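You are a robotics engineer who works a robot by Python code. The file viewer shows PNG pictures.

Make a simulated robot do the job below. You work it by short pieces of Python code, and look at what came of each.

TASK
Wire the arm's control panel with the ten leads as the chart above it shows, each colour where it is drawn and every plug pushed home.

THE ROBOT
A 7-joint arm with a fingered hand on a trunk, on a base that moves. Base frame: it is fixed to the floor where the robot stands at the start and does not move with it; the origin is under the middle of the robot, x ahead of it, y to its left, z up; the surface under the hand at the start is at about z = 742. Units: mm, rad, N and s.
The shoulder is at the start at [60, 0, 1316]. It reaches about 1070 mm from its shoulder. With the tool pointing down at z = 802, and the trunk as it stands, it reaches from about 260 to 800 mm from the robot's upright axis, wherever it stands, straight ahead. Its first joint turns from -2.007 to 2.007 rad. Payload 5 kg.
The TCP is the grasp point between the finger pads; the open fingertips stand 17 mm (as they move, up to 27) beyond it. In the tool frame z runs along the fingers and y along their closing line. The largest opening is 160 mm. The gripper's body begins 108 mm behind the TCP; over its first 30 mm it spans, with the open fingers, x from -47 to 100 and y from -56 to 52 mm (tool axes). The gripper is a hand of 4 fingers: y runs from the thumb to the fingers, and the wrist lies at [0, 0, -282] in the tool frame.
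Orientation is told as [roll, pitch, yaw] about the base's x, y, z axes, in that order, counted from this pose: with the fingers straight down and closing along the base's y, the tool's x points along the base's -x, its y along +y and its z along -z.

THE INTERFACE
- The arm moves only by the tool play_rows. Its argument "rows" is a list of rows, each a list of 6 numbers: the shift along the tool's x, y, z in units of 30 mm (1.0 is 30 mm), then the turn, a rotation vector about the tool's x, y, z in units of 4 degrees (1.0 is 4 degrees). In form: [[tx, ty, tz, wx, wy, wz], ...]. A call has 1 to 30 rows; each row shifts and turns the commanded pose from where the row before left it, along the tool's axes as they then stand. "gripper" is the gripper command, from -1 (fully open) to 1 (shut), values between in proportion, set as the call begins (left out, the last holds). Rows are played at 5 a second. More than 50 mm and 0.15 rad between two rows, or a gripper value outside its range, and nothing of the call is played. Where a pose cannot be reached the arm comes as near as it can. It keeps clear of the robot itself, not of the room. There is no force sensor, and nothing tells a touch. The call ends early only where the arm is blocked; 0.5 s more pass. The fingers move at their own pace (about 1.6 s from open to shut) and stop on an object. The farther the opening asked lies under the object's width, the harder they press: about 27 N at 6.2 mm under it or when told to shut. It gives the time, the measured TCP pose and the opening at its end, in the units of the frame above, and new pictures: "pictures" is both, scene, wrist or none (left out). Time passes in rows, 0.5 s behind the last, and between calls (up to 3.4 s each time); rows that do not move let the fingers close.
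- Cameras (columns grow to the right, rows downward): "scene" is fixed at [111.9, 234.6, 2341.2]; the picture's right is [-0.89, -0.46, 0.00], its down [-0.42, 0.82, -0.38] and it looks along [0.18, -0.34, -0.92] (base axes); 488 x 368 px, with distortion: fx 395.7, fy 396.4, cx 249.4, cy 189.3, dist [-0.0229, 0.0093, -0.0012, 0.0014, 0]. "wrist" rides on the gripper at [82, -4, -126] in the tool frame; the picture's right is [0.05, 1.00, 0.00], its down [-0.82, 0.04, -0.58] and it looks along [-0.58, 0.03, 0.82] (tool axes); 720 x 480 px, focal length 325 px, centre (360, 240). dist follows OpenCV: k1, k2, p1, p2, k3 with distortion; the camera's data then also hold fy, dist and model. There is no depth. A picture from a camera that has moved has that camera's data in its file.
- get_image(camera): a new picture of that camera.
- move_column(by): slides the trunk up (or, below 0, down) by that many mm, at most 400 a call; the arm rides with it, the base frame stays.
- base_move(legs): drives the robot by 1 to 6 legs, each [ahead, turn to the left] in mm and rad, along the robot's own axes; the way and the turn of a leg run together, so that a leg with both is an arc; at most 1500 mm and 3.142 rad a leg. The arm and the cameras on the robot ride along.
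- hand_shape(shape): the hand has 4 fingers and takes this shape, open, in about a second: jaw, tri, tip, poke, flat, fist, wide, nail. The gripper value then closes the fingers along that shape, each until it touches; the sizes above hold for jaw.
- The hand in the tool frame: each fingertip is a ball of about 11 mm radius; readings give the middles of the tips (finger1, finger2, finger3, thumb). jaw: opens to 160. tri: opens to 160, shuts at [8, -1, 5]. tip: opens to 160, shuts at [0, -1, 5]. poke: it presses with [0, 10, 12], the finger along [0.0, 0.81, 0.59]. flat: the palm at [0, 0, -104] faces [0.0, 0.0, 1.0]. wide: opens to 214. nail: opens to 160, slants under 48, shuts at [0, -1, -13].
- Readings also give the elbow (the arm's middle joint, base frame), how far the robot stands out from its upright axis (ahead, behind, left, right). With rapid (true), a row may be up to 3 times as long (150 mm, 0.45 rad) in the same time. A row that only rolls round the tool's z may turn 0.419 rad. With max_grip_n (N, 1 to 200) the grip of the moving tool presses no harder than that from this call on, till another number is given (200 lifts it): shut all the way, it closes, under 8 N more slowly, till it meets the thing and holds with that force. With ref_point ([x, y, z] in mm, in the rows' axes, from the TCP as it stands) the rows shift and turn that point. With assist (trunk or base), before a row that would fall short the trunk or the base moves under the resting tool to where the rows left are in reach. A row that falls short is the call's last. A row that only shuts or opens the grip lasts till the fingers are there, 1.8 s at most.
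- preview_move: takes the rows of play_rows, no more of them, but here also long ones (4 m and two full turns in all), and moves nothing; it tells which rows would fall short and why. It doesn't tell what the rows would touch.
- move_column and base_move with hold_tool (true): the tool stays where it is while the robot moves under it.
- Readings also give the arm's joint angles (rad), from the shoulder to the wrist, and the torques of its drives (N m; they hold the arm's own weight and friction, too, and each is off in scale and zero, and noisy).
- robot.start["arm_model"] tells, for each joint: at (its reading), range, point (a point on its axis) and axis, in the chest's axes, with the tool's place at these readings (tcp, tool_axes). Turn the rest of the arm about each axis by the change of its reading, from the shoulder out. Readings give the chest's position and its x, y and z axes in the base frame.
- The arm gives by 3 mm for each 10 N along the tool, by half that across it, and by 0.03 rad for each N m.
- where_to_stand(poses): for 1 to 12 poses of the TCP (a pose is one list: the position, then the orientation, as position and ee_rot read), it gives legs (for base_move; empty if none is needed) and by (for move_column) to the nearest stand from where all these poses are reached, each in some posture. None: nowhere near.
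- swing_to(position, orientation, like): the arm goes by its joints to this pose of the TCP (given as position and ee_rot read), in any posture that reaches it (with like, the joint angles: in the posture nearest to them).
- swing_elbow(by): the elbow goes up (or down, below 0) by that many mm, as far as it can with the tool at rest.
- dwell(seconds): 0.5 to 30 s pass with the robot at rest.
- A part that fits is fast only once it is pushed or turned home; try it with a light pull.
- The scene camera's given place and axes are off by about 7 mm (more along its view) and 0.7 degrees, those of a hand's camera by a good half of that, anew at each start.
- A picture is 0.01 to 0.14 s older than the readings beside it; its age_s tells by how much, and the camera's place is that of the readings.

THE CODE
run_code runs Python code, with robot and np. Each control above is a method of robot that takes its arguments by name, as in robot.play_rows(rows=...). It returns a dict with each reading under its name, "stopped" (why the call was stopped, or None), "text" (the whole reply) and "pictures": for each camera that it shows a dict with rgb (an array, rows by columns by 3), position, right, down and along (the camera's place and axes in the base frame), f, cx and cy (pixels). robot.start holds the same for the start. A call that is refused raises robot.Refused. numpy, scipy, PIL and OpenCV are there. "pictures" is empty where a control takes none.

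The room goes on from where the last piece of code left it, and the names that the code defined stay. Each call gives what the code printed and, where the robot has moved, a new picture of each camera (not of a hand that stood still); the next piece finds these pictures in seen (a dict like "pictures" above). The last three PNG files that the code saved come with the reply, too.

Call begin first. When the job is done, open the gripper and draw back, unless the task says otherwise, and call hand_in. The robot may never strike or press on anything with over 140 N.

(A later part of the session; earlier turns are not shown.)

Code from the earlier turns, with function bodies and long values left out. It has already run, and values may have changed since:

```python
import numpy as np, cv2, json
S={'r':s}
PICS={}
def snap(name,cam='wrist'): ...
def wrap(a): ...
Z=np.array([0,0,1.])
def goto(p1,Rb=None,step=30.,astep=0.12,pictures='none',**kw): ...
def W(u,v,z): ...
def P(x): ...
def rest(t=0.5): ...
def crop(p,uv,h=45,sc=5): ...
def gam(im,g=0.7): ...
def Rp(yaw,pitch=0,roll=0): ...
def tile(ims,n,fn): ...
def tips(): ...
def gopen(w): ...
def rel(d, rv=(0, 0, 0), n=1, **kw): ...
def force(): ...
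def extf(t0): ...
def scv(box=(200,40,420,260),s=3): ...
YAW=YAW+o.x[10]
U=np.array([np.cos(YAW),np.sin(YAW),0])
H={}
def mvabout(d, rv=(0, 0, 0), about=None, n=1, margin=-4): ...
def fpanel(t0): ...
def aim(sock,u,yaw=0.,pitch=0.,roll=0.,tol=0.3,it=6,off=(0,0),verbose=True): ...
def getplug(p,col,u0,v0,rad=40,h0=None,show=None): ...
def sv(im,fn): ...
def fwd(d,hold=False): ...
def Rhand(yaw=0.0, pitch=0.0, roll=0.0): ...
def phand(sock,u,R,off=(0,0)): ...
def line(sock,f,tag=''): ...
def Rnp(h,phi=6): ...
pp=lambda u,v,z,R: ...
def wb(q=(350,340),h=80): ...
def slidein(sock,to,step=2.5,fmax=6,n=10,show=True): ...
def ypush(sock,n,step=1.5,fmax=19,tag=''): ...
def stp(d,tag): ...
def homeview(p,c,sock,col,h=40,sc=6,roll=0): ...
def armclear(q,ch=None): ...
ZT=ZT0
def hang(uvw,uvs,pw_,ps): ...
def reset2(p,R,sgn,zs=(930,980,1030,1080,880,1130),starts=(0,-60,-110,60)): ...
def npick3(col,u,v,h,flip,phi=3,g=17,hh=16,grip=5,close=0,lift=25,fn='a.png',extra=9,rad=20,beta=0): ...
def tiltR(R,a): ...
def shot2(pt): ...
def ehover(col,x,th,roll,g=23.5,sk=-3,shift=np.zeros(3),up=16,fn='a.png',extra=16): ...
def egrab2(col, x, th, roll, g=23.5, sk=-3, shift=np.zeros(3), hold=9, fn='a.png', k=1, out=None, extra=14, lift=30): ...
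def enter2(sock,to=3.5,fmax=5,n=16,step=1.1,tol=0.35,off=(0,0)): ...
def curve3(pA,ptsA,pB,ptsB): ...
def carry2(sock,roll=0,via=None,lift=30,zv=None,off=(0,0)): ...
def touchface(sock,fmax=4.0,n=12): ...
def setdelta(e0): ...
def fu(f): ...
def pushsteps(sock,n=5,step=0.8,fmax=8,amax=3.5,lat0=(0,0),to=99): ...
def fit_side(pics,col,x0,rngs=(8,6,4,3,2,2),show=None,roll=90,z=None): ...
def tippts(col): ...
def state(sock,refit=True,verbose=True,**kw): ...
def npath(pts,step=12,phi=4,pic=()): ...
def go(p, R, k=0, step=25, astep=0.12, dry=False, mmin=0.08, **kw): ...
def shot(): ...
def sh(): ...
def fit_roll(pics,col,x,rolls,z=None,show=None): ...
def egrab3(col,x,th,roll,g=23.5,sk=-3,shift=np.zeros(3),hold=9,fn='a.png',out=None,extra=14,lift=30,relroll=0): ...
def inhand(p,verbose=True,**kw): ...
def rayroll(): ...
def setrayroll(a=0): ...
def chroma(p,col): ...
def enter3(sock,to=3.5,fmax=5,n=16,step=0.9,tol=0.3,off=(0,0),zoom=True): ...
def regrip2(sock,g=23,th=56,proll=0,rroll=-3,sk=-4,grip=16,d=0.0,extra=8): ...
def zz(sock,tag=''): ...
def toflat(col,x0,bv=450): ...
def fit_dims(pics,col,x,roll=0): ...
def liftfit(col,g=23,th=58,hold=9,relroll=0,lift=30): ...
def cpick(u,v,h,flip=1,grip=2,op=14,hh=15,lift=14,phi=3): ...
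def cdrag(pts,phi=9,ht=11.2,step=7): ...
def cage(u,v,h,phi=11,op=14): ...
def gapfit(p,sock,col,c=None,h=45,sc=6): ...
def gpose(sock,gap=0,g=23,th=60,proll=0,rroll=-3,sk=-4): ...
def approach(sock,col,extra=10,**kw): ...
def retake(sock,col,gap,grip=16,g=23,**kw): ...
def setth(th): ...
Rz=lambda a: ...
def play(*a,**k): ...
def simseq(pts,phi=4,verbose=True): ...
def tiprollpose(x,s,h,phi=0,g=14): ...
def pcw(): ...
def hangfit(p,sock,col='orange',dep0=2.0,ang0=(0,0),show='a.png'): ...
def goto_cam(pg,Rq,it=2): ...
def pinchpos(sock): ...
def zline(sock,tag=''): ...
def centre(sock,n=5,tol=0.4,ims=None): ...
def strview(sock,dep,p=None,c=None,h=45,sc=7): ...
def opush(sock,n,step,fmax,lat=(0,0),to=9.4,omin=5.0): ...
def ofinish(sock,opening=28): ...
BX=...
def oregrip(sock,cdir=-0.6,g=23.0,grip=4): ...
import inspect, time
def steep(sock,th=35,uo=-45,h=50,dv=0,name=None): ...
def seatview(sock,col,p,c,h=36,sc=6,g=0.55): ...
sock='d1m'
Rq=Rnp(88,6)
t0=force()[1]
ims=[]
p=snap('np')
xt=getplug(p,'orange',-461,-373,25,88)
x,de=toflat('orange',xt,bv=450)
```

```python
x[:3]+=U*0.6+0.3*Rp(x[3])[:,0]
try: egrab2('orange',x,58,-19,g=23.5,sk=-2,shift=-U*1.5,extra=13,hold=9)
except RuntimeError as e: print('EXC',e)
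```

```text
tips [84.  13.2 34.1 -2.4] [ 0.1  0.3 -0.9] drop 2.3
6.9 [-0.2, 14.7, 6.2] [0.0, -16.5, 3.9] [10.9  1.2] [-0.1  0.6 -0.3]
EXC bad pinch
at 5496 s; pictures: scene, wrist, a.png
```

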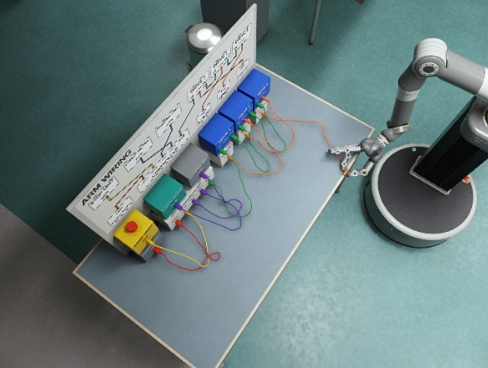

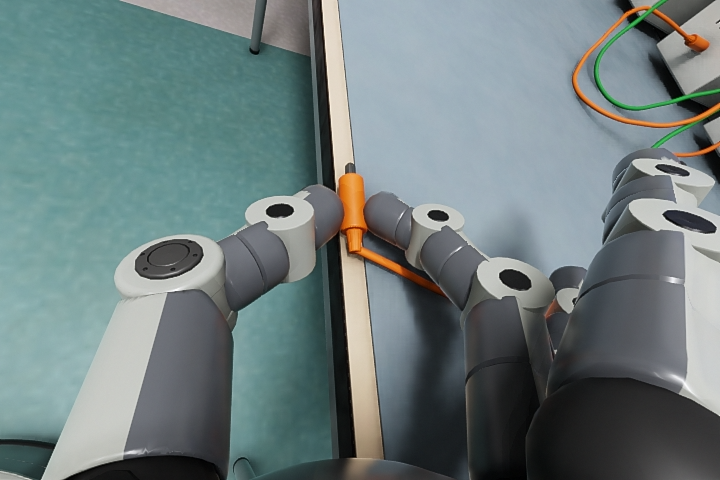

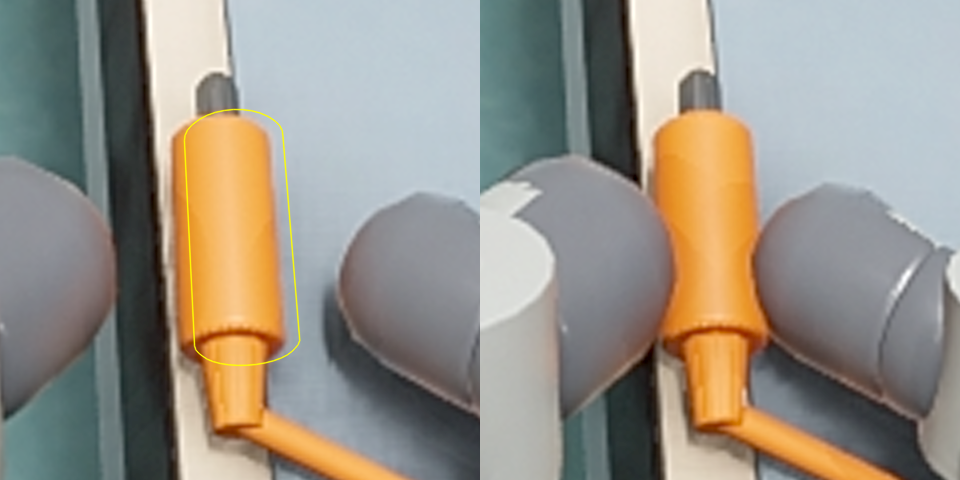

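```python
liftfit('orange',g=24); setrayroll(0)
print(H['txt'] if 'txt' in H else '')
```

```text
6.9 [[29.8, 109.1, -2.0], [1.1, 14.3, 5.7], [-30.6, 98.9, 2.7], [0.0, -16.5, 3.9]]
6.9 [[29.3, 93.0, 4.7], [1.1, 14.3, 5.7], [-30.4, 94.9, 4.3], [0.0, -16.5, 3.9]]
[(0.12, np.float64(19.3)), (0.13, np.float64(19.3)), (0.14, np.float64(19.1)), (0.14, np.float64(19.1))]
   in hand: g 19.2 d 0.8 th 61.1 skew -4.5 y -1.0 [121, 67, -0.22, 0.14]
ray roll 2.6 -> -0.0
g 19.2 d 0.8 th 61.1 skew -4.5 y -1.0 [121, 67, -0.22, 0.14]
at 5499 s; pictures: scene, wrist, a.png
```

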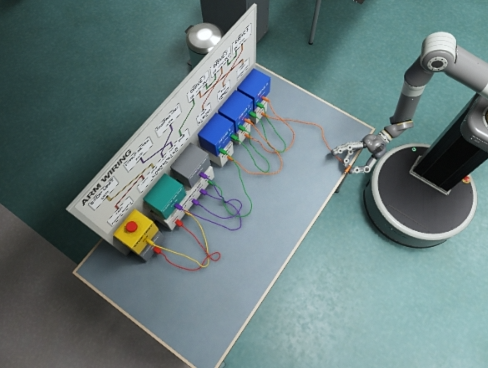

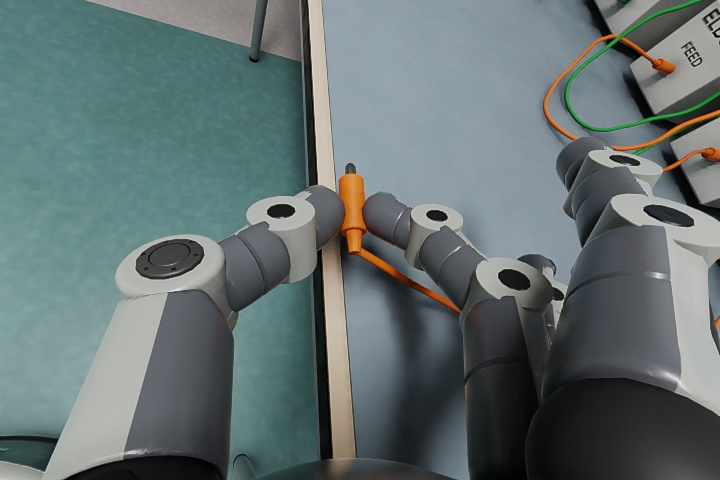

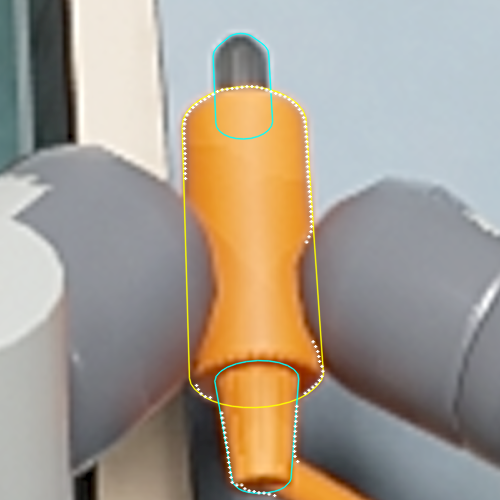

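```python
BX=(190,60,350,220) if False else BX
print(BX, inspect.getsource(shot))
ims=[]; t0=force()[1]
rel(Z*50+U*20,n=6)
go(W(-385,-395,900),Rhand(yaw=60),step=15); ims.append(shot()); print(S['r']['opening'],np.round(S['r']['joint angles'],2))
go(W(-300,-385,965),Rhand(yaw=10),step=15); ims.append(shot()); print(S['r']['opening'],np.round(S['r']['joint angles'],2))
tile(ims,len(ims),'a.png')
```

```text
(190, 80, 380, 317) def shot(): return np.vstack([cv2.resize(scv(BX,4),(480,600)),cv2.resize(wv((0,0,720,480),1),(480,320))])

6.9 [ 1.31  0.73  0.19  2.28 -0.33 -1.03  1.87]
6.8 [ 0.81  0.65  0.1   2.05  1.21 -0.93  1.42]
at 5505 s; pictures: scene, wrist, a.png
```

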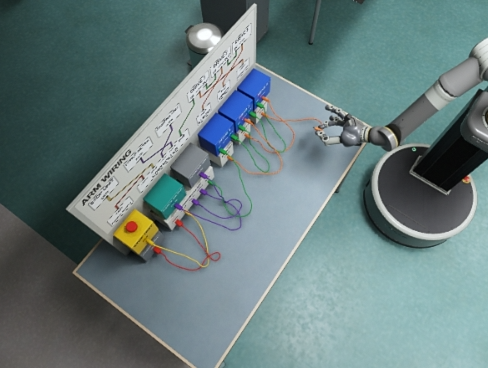

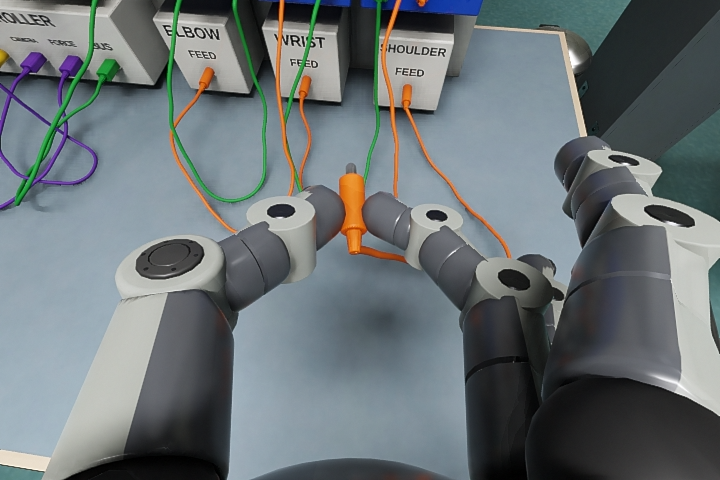

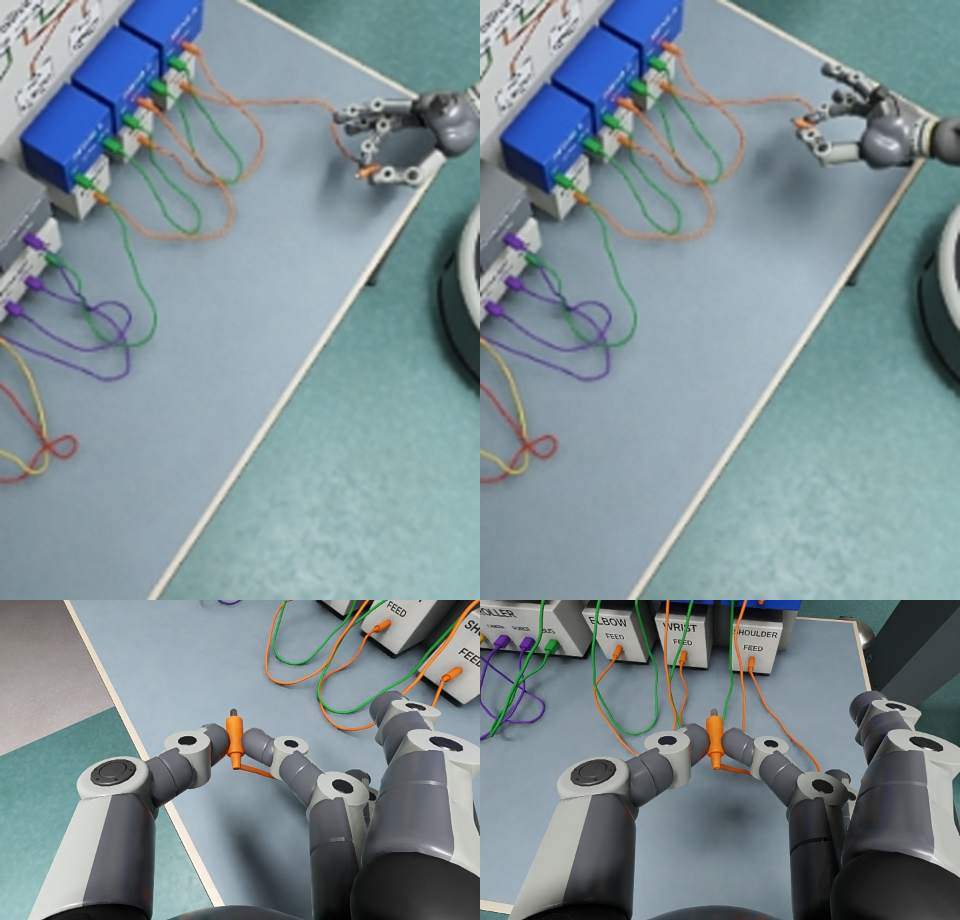

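```python
ims=[]
go(W(-290,-385,1030),Rhand(yaw=10),step=15)
go(W(-270,-300,1030),Rhand(yaw=5),step=15); ims.append(shot()); print(S['r']['opening'],np.round(S['r']['joint angles'],2))
fwd(250,hold=True)
go(W(-240,-230,1000),Rhand(yaw=0),step=12); ims.append(shot()); print(S['r']['opening'],np.round(S['r']['joint angles'],2))
tile(ims,len(ims),'a.png')
```

```text
6.8 [ 0.71  0.68  0.1   1.73  1.65 -0.91  1.  ]
base [-860.8  -567.99] 89.0 None []
6.4 [ 0.88  0.57 -0.01  2.05  1.26 -0.83  1.33]
at 5515 s; pictures: scene, wrist, a.png
```

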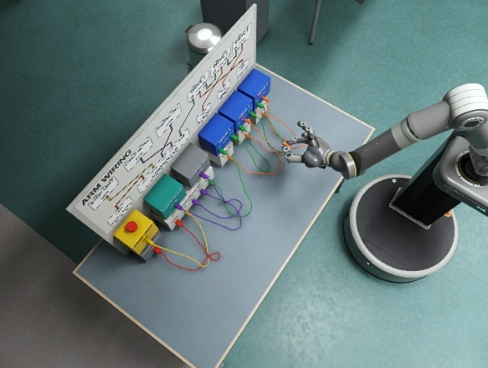

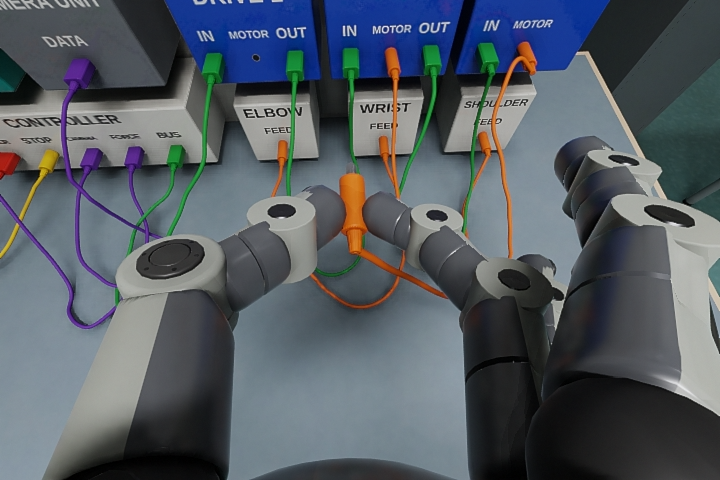

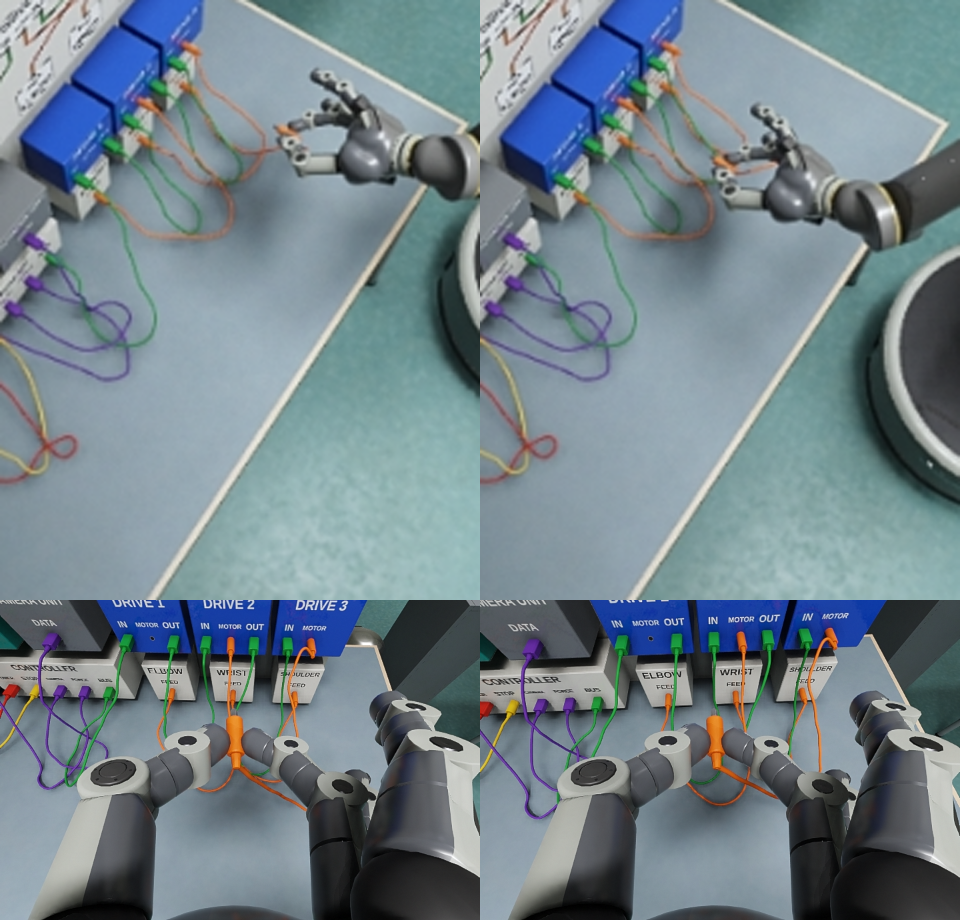

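```python
ims=[]
go(W(-205,-190,965),Rhand(),step=10); ims.append(shot()); print(S['r']['opening'],np.round(S['r']['joint angles'],2))
fwd(278,hold=True); ims.append(shot()); print(S['r']['opening'],np.round(S['r']['joint angles'],2))
tile(ims,len(ims),'a.png')
sv(gam(state(sock,verbose=False),0.8),'b.png'); print(H['txt'])
```

```text
6.4 [ 0.87  0.73  0.    1.87  1.31 -0.83  1.3 ]
base [-853.38 -294.26] 88.9 None []
6.4 [ 1.36  0.57 -0.05  2.24  0.46 -0.86  1.79]
g 19.4 d 0.9 th 60.4 skew -4.4 y -0.7 [116, 63, -0.29, 0.08]
at 5523 s; pictures: scene, wrist, a.png, b.png
```

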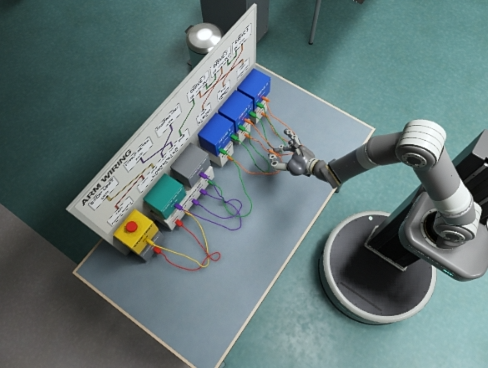

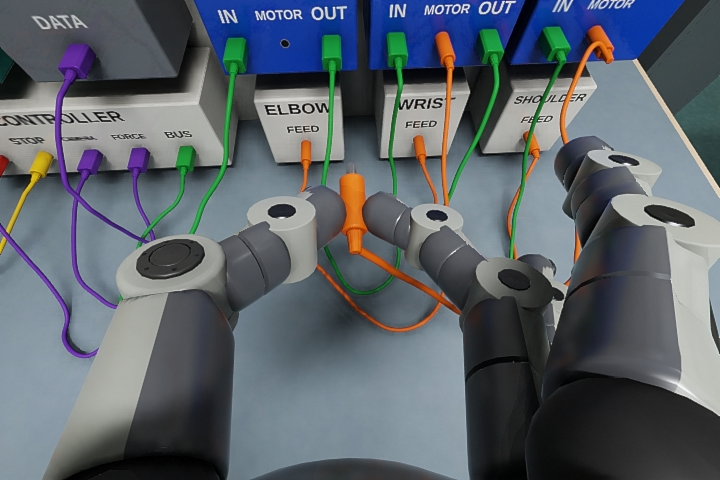

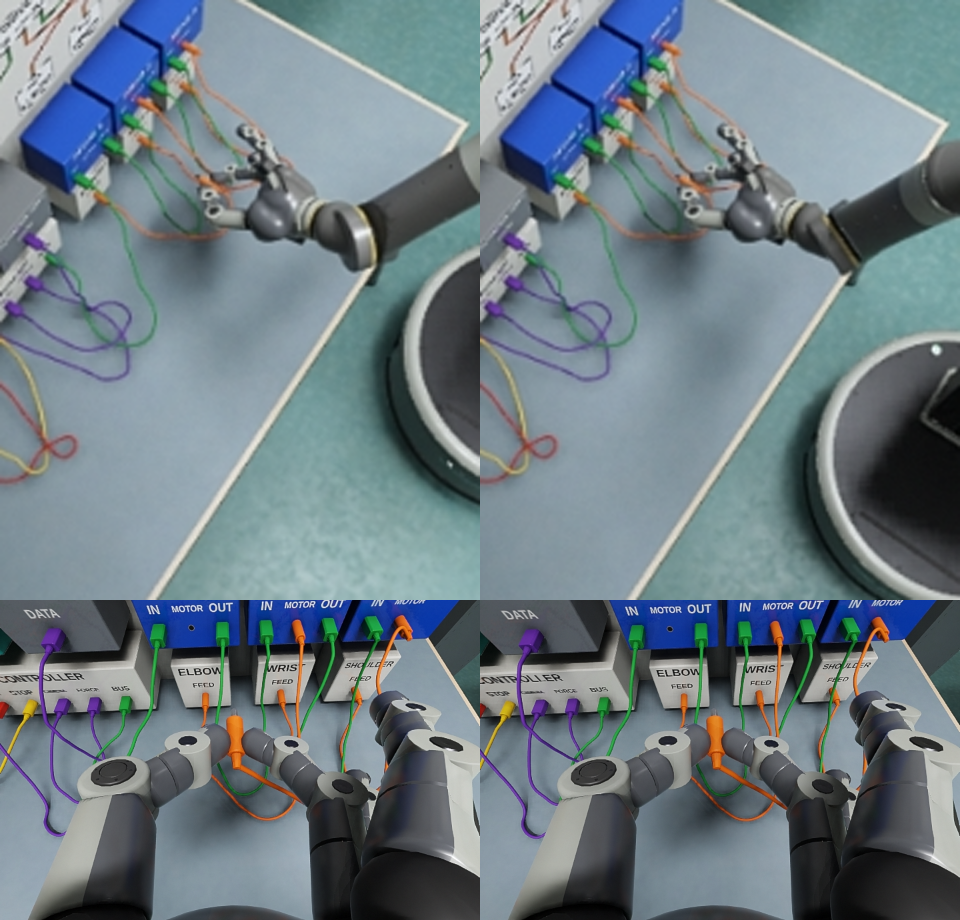

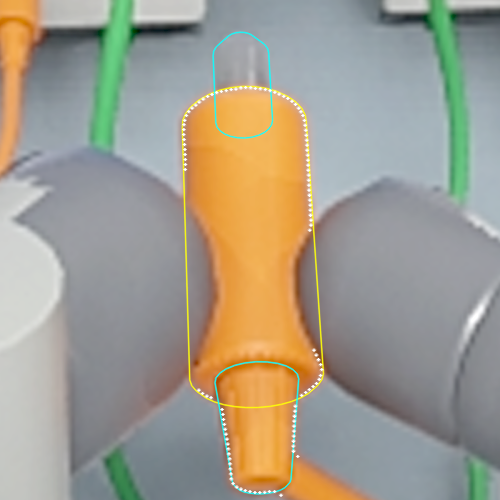

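```python
ims=[]
go(W(-190,-175,960),Rhand(roll=-65),step=10,astep=0.08); rest(); ims.append(shot()); print(S['r']['opening'],np.round(S['r']['joint angles'],2))
H['kw']=dict(sa=(0.004,0.05,0.1)); sv(gam(state(sock),0.8),'b.png')
sv(cv2.resize(scv((220,80,350,200),8),(1040,960)),'a.png')
```

```text
6.4 [ 0.8   0.9  -0.37  2.02  1.4  -1.2   0.73]
tip [-157.86  -37.79   48.43] roll,up,left [-64.8  -0.2  -0.7] idle -168.8 k 45 | g 19.4 d 1.1 th 61.2 skew -4.4 y -0.5 [109, 62, -0.23, 0.2]
at 5527 s; pictures: scene, wrist, b.png, a.png
```

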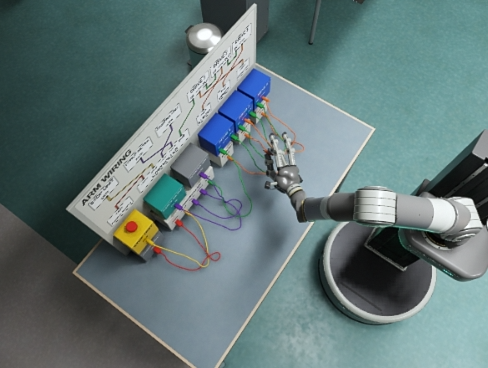

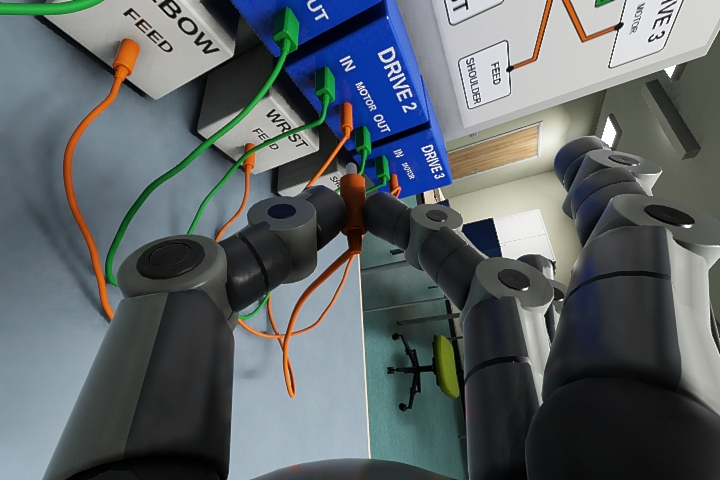

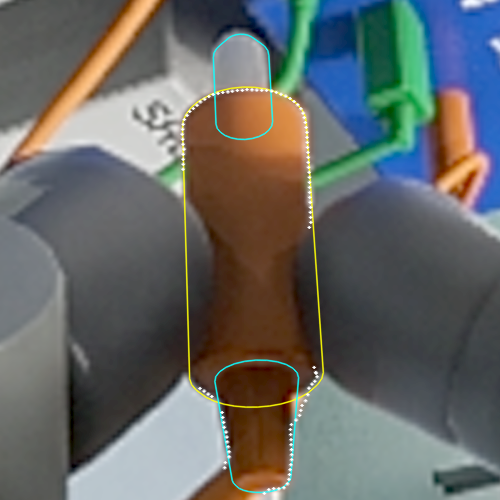

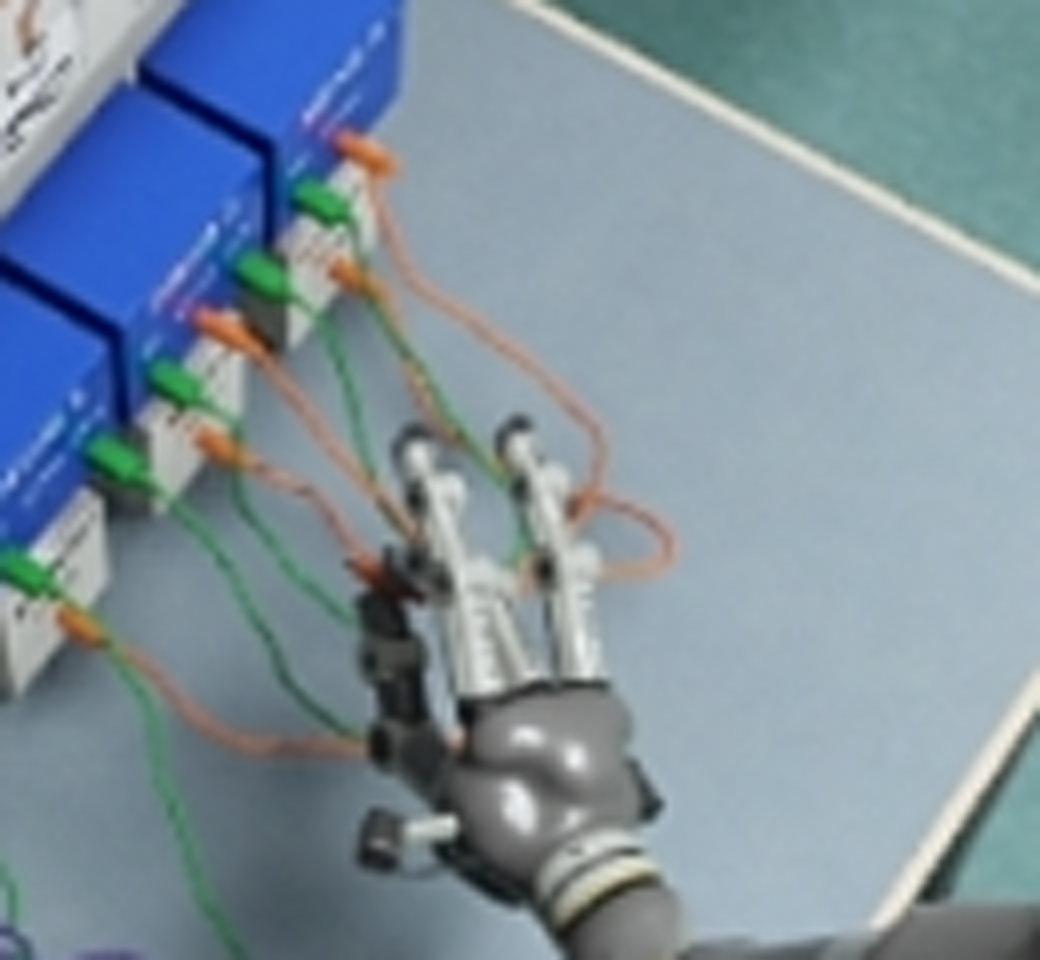

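```python
setrayroll(0); Rq=Rhand(roll=-65); ims=[]
for u_,o_ in ((-110,(-14,28)),(-60,(-10,18))):
    goto(phand(sock,u_,Rq,o_),Rq,8); rest(); state(sock); ims.append(PICS['st']['rgb']); print(S['r']['opening'])
tile(ims,2,'a.png')
```

```text
ray roll 0.2 -> -0.0
tip [-110.91  -11.6    28.16] roll,up,left [-65.    0.2   0.5] idle -121.5 k 49 | g 19.2 d 0.8 th 60.3 skew -4.3 y -0.6 [108, 62, -0.24, 0.34]
6.4
tip [-61.21  -8.88  17.65] roll,up,left [-65.    0.    0.5] idle -71.9 k 46 | g 19.3 d 0.9 th 60.7 skew -4.4 y -0.7 [116, 62, -0.11, 0.25]
6.4
at 5532 s; pictures: scene, wrist, a.png
```

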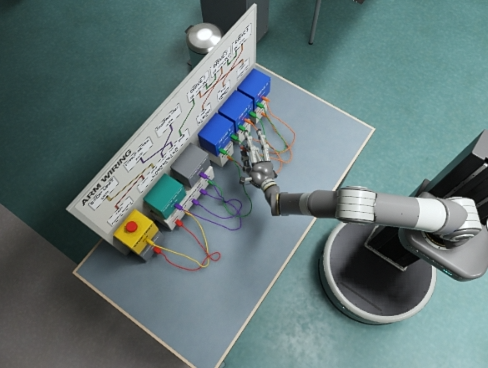

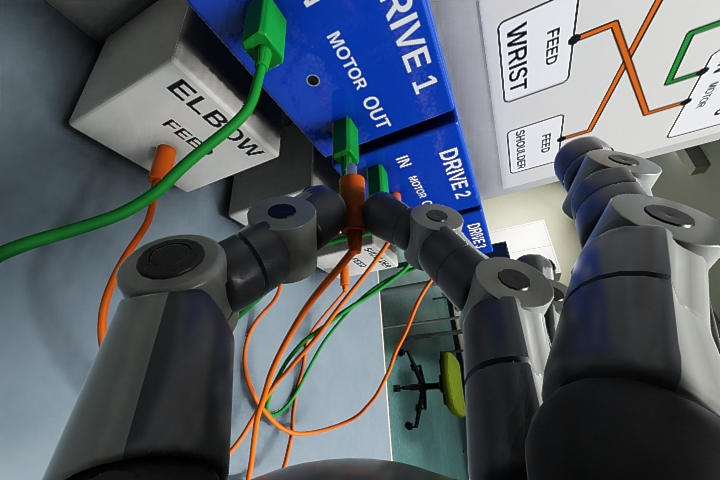

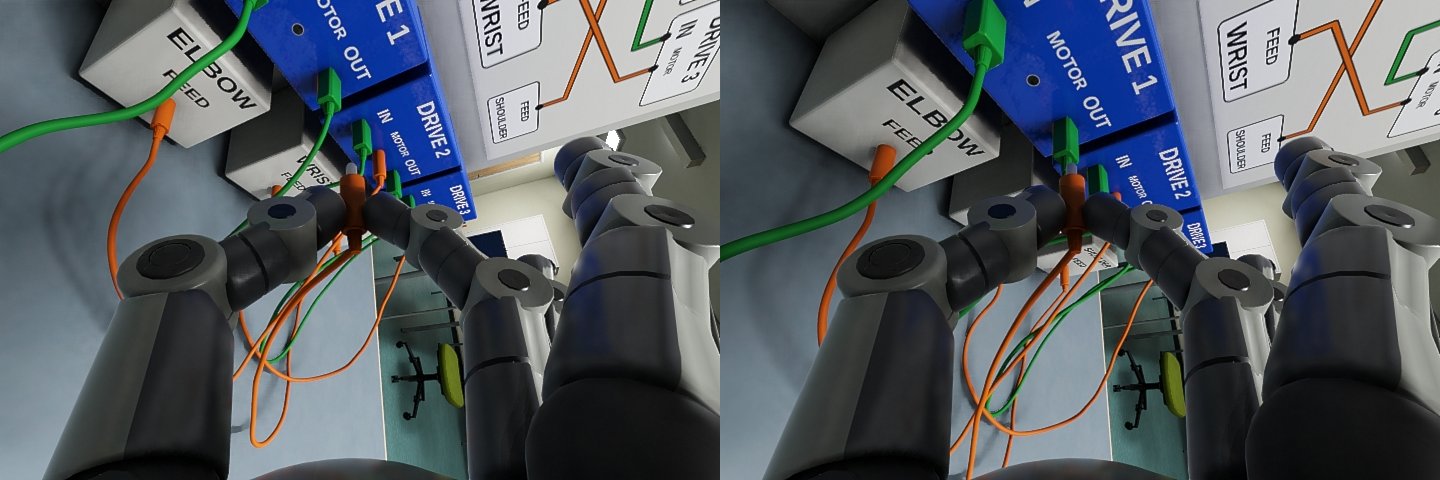

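```python
H['t0']=force()[1]
goto(phand(sock,-22,Rq,(-6,10)),Rq,6); rest(); state(sock); print(fpanel(H['t0']).round(1))
H['kw']=dict(sa=(0.004,0.004,0.03))
im=aim(sock,-5.5,roll=-65,off=(0,9),tol=0.8,it=4); print(fpanel(H['t0']).round(1)); sv(gam(im,0.7),'a.png')
```

```text
tip [-23.07  -5.57  10.94] roll,up,left [-65.2   0.5   0.5] idle -35.0 k 46 | g 19.4 d 0.8 th 60.8 skew -4.6 y -0.5 [116, 63, -0.23, 0.27]
[ 2.7 -0.5 -4.2]
tip [-23.04  -5.63  10.91] roll,up,left [-65.2   0.5   0.5] idle -35.0 k 46 | g 19.5 d 0.9 th 60.8 skew -4.6 y -0.5 [115, 63, -0.21, 0.25]
tip [-5.75 -0.24  8.89] roll,up,left [-65.2   0.6   0.3] idle -17.3 k 40 | g 19.1 d 0.7 th 60.8 skew -4.4 y -0.6 [116, 62, -0.1, 0.22]
[ 3.4 -0.8 -5.2]
at 5535 s; pictures: scene, wrist, a.png
```

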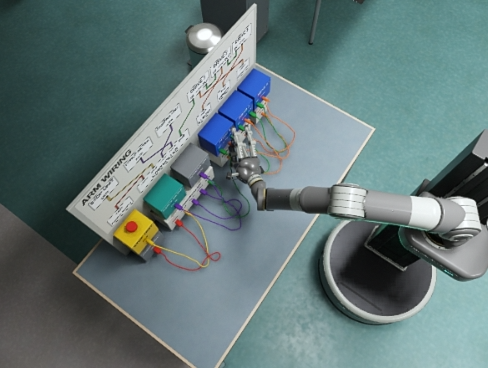

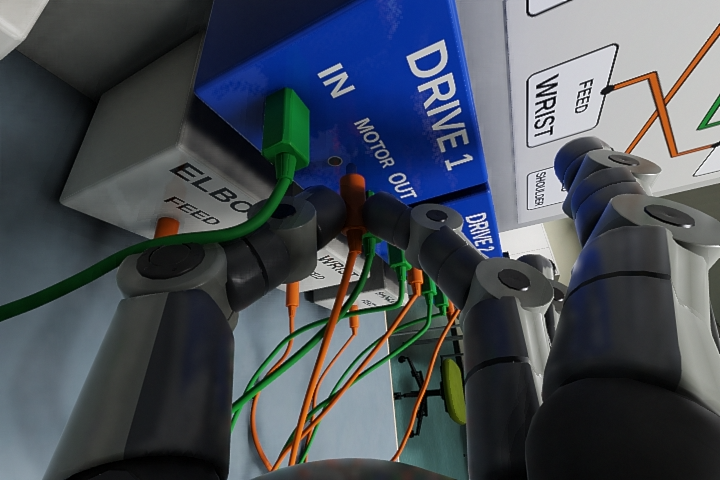

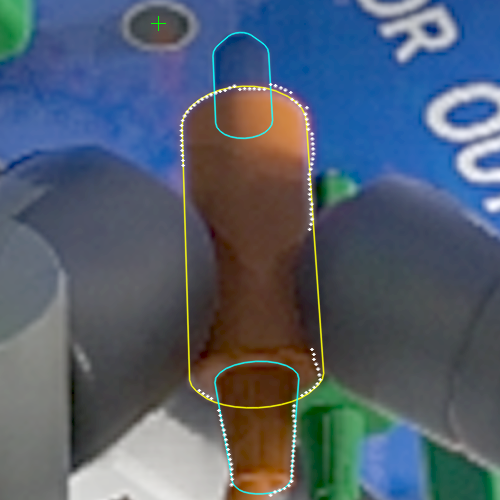

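```python
im=touchface(sock,fmax=3); sv(gam(im,0.6),'a.png')
```

```text
dep -1.8 e [-4.5 -0.1  9.4] ang [-65.2   0.6   0.3] idle -16 F [-2.9  0.   1.5] | g 19.0 d 0.7 th 60.8 skew -4.4 y -0.6 [114,  0.16
 dep -0.1 e [-2.7  0.   8.9] ang [-65.2   0.5   0.1] idle -14 F [-1.   0.3  0.5] | g 19.1 d 0.8 th 60.8 skew -4.5 y -0.6 [112,  0.23
 dep -0.4 e [-2.9 -0.2  8.8] ang [-65.2   0.5   0.1] idle -15 F [-0.1  0.1 -0.1] | g 19.1 d 0.8 th 60.8 skew -4.5 y -0.6 [113,  0.21
 dep 0.5 e [-2.1 -0.2  9.4] ang [-65.2   0.4   0.1] idle -14 F [-4.6  0.5  1.6] | g 18.9 d 0.7 th 60.8 skew -4.6 y -0.6 [113,  0.17
 dep 0.4 e [-2.1 -0.3  9.3] ang [-65.2   0.4   0.1] idle -13 F [-4.6  0.   0.9] | g 18.8 d 0.5 th 60.8 skew -4.7 y -0.6 [116,  0.17
at 5538 s; pictures: scene, wrist, a.png
```

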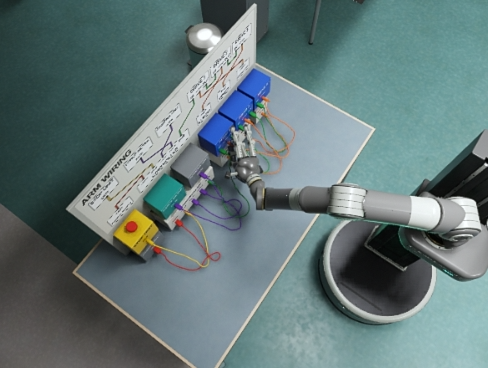

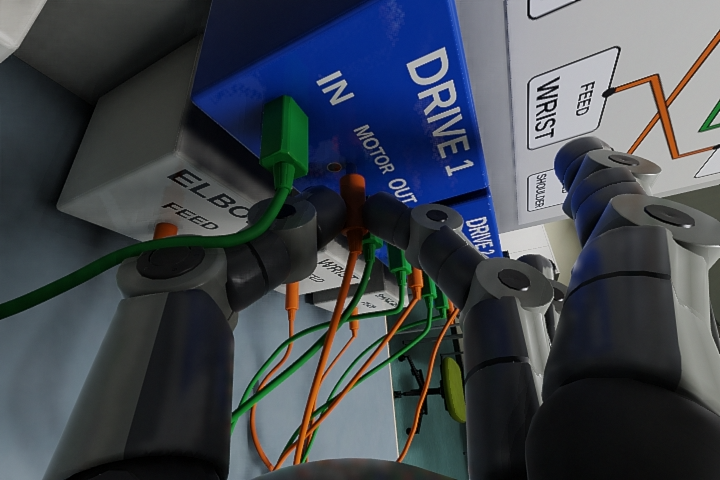

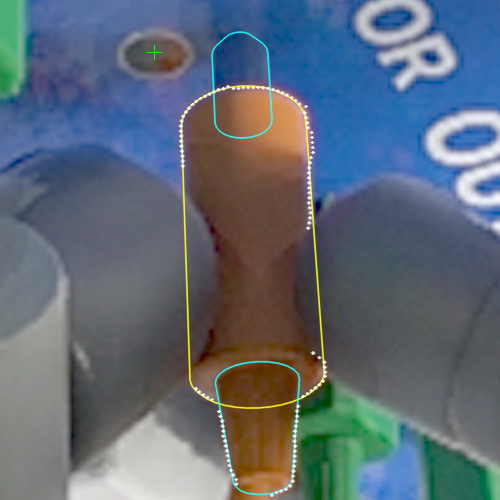

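```python
mvabout([0.7,0,0],margin=-3); im=state(sock,verbose=False); f=fpanel(H['t0']); line(sock,f); print(S['r']['opening'])
mvabout([-1.0,0,0],margin=-3); im=state(sock,verbose=False); f=fpanel(H['t0']); line(sock,f)
mvabout([-0.7,0,0],margin=-3); im=state(sock,verbose=False); f=fpanel(H['t0']); line(sock,f)
```

```text
dep 0.4 e [-2.1 -0.4  9.3] ang [-65.2   0.8  -0.1] idle -13 F [-7.8 -0.2  1.7] | g 18.7 d 0.6 th 60.7 skew -4.2 y -0.5 [111,  0.15
6.7
 dep 0.5 e [-2.  -0.4  9.3] ang [-65.2   0.6  -0. ] idle -13 F [-4.7 -0.   0.8] | g 18.8 d 0.7 th 60.7 skew -4.4 y -0.5 [114,  0.2
 dep 0.3 e [-2.1 -0.5  9.2] ang [-65.2   0.3   0.2] idle -13 F [-0.5 -0.1 -0.2] | g 18.8 d 0.5 th 60.7 skew -4.8 y -0.5 [114,  0.23
at 5540 s; pictures: scene, wrist
```

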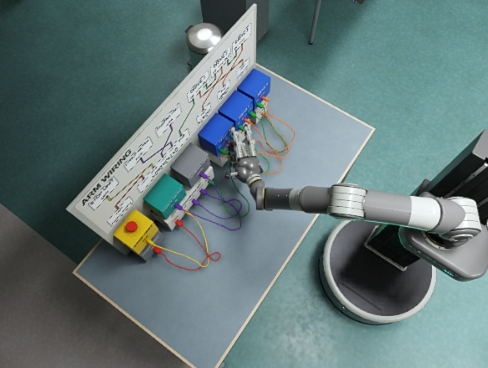

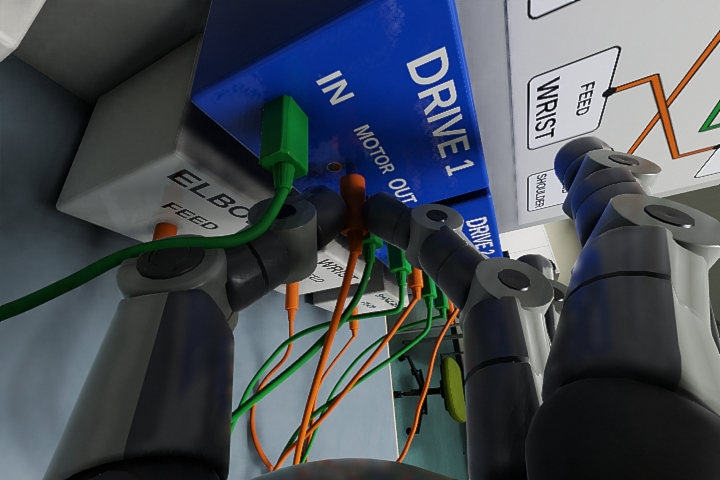

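```python
setdelta(-2.15); mvabout([-7,0,0],margin=-3)
im=aim(sock,-3,roll=-65); sv(gam(im,0.6),'a.png'); print(S['r']['opening'])
```

```text
along ray 3.5 -> g 20.9 d 3.2
tip [-6.83 -2.93  8.14] roll,up,left [-65.2   0.3   0.3] idle -20.0 k 44 | g 20.6 d 3.2 th 60.7 skew -4.8 y -0.4 [113, 60, 0.22, 0.18]
tip [-3.26  0.08 -0.37] roll,up,left [-65.2  -0.    0.4] idle -16.6 k 43 | g 20.7 d 3.2 th 60.7 skew -5.2 y -0.4 [112, 61, 0.08, 0.18]
tip [-3.1   0.13 -0.6 ] roll,up,left [-65.2  -0.1   0.5] idle -16.4 k 43 | g 20.7 d 3.2 th 60.6 skew -5.2 y -0.5 [112, 61, 0.04, 0.21]
tip [-2.91  0.22  0.32] roll,up,left [-65.2  -0.1   0.5] idle -16.2 k 43 | g 20.7 d 3.2 th 60.6 skew -5.3 y -0.4 [113, 61, 0.05, 0.2]
tip [-2.91  0.26  0.55] roll,up,left [-65.2  -0.    0.6] idle -16.2 k 43 | g 20.7 d 3.2 th 60.5 skew -5.2 y -0.4 [110, 60, 0.04, 0.2]
tip [-2.9   0.26  0.56] roll,up,left [-65.2  -0.    0.6] idle -16.2 k 43 | g 20.7 d 3.2 th 60.5 skew -5.3 y -0.4 [111, 61, 0.04, 0.2]
6.4
at 5543 s; pictures: scene, wrist, a.png
```

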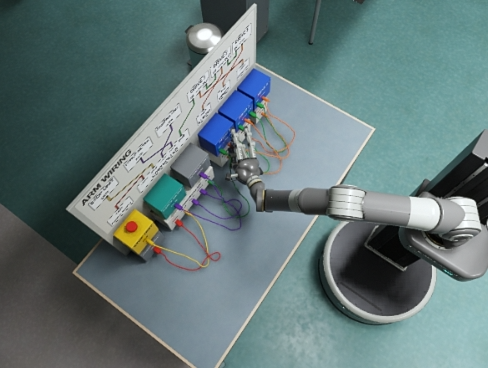

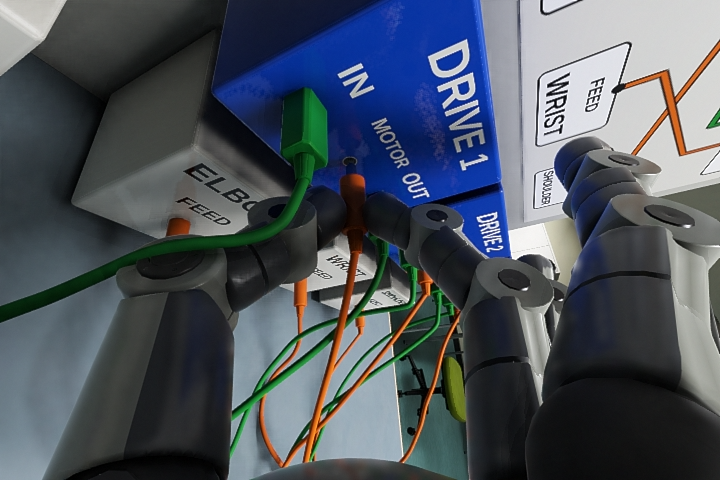

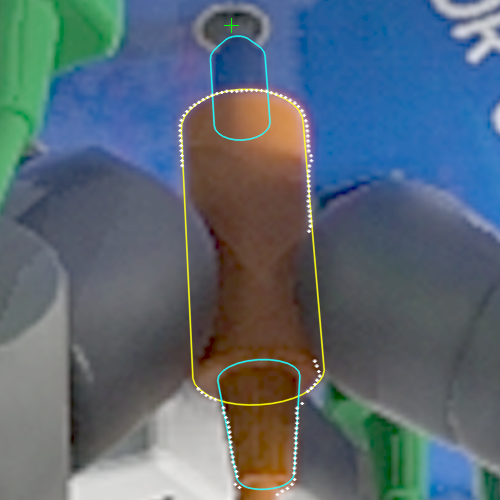

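```python
d_=enter3(sock,to=4,fmax=4.6,n=18); print(d_,S['r']['opening'])
```

```text
dep -2.5 e [-2.1 -0.5  0.1] ang [-65.2   0.    0.6] idle -15 F [-1.7 -0.2  0.7] | g 20.6 d 3.2 th 60.5 skew -5.2 y -0.4 [113,  0.19
 dep -2.4 e [-2.  -0.4 -0.2] ang [-65.2   0.1   0.6] idle -15 F [ 0.7 -0.3 -0.4] | g 20.6 d 3.2 th 60.4 skew -5.2 y -0.5 [112,  0.2
 dep -2.3 e [-2.2  0.1 -0.2] ang [-65.2   0.1   0.7] idle -15 F [ 0.7 -0.3 -0.2] | g 20.7 d 3.2 th 60.4 skew -5.2 y -0.5 [113,  0.19
 dep -1.1 e [-1.3  0.6 -0.3] ang [-65.2   0.1   0.7] idle -14 F [ 1.2  0.1 -1. ] | g 20.6 d 3.2 th 60.4 skew -5.1 y -0.4 [104,  0.2
 dep -0.8 e [-1.   0.4  0.2] ang [-65.2   0.2   0.7] idle -14 F [ 2.6 -0.2 -2. ] | g 20.6 d 3.2 th 60.3 skew -5.1 y -0.4 [102,  0.18
 dep -0.7 e [-1.   0.4  0.2] ang [-65.2   0.2   0.7] idle -14 F [ 0.3 -0.1 -0.6] | g 20.6 d 3.2 th 60.3 skew -5.1 y -0.4 [107,  0.19
 dep -0.7 e [-1.   0.4  0.2] ang [-65.2   0.2   0.8] idle -14 F [ 0.7 -0.2 -0.7] | g 20.6 d 3.2 th 60.3 skew -5.1 y -0.4 [103,  0.18
 dep -0.7 e [-0.6  0.   0. ] ang [-65.2   0.3   0.8] idle -14 F [ 1.6 -0.1 -0.9] | g 20.6 d 3.2 th 60.2 skew -5.1 y -0.4 [102,  0.18
 dep -0.7 e [-0.4 -0.3 -0.1] ang [-65.2   0.2   0.8] idle -14 F [ 1.2 -0.1 -1.3] | g 20.6 d 3.2 th 60.2 skew -5.1 y -0.4 [104,  0.21
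 dep 0.1 e [ 0.4 -0.3 -0.2] ang [-65.2   0.3   0.8] idle -13 F [ 0.7 -0.3 -1.5] | g 20.5 d 3.2 th 60.2 skew -5.1 y -0.4 [103,  0.21
 dep 0.7 e [ 1.  -0.2 -0. ] ang [-65.2  -0.1   1. ] idle -12 F [-0.9  0.4 -1. ] | g 20.3 d 3.2 th 60.2 skew -5.4 y -0.5 [105,  0.24
 dep 1.1 e [ 1.4 -0.2 -0.1] ang [-65.2   0.3   0.9] idle -11 F [-4.1  0.1  0.1] | g 20.2 d 3.2 th 60.1 skew -5.0 y -0.4 [108,  0.21
 dep 1.4 e [ 1.6 -0.2 -0. ] ang [-65.2   0.4   0.8] idle -11 F [-4.  0.  0.] | g 20.2 d 3.2 th 60.1 skew -4.9 y -0.4 [103,  0.22
 dep 2.0 e [ 2.2 -0.1 -0. ] ang [-65.2   0.7   0.7] idle -10 F [-3.3 -0.4 -1. ] | g 19.9 d 3.2 th 60.0 skew -4.6 y -0.3 [104,  0.2
 dep 2.6 e [ 2.9 -0.2 -0.1] ang [-65.2   0.9   0.7] idle -10 F [-4.3 -0.5 -1.2] | g 19.9 d 3.2 th 60.0 skew -4.5 y -0.3 [100,  0.2
2.6128446779851773 6.9
at 5549 s; pictures: scene, wrist, a.png
```

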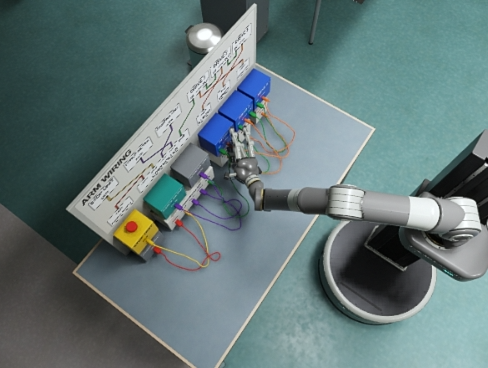

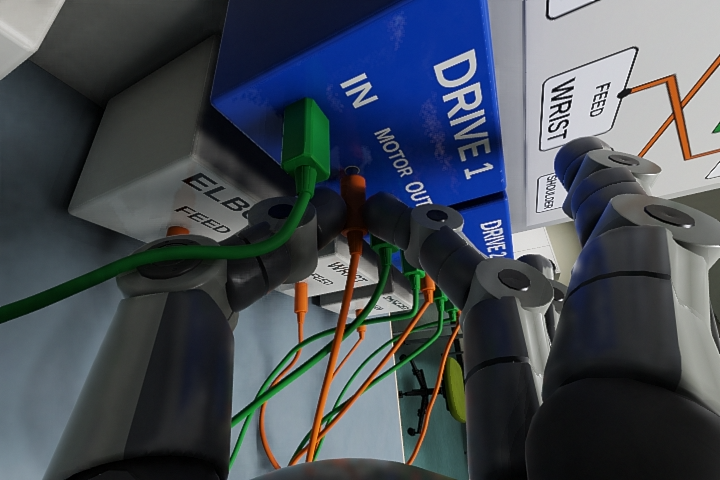

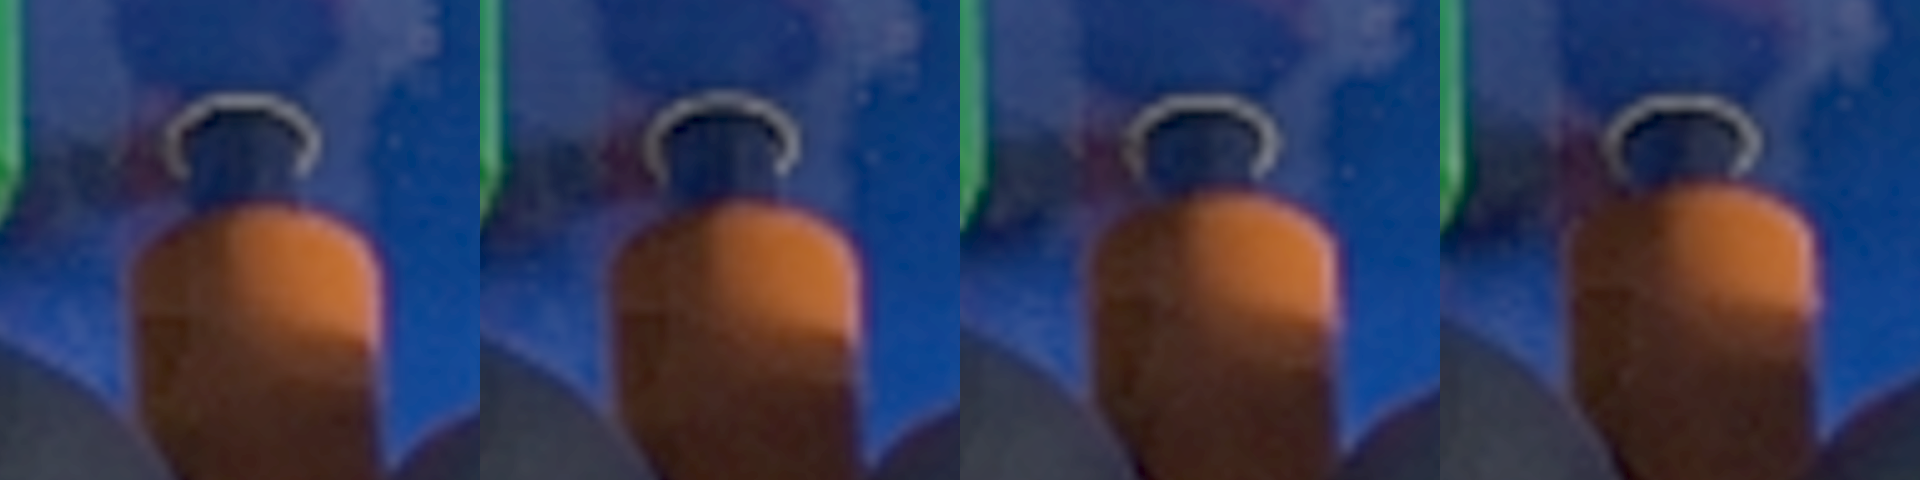

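```python
play([[0]*6]*2,gripper=1,max_grip_n=12,margin=-6)
pc_,f,im=zline(sock,'now'); opush(sock,4,0.9,8.0,lat=pc_[1:],to=3.6,omin=6)
```

```text
now o 7.1 pinch [-26.2   2.    1.9] dep 3.0 ang [0.7 0.8] idle -9 F [-5.2 -0.1 -0.9] fu -6.3 k 41 | g 19.8 d 3.2 th 59.9 skew -4.7 y -
start o 7.1 pinch [-26.2   2.    1.9] dep 3.0 ang [0.8 0.8] idle -9 F [-5.2 -0.1 -0.9] fu -6.3 k 41 | g 19.8 d 3.2 th 59.9 skew -4.6 y -
push o 7.2 pinch [-26.    2.    1.9] dep 3.1 ang [0.6 0.9] idle -9 F [-6.  -0.  -0.9] fu -7.1 k 39 | g 19.6 d 3.2 th 59.9 skew -4.8 y -
push o 7.1 pinch [-25.6   2.    1.4] dep 3.3 ang [1.2 0.6] idle -8 F [-6.6  0.4 -0.7] fu -7.4 k 39 | g 19.6 d 3.2 th 59.8 skew -4.1 y -
push o 7.4 pinch [-25.2   1.8   1.5] dep 3.5 ang [1.  0.8] idle -8 F [-10.1  -0.5   0.8] fu -9.1 k 39 | g 19.4 d 3.2 th 59.8 skew -4.4 y -
at 5551 s; pictures: scene, wrist, a.png
```

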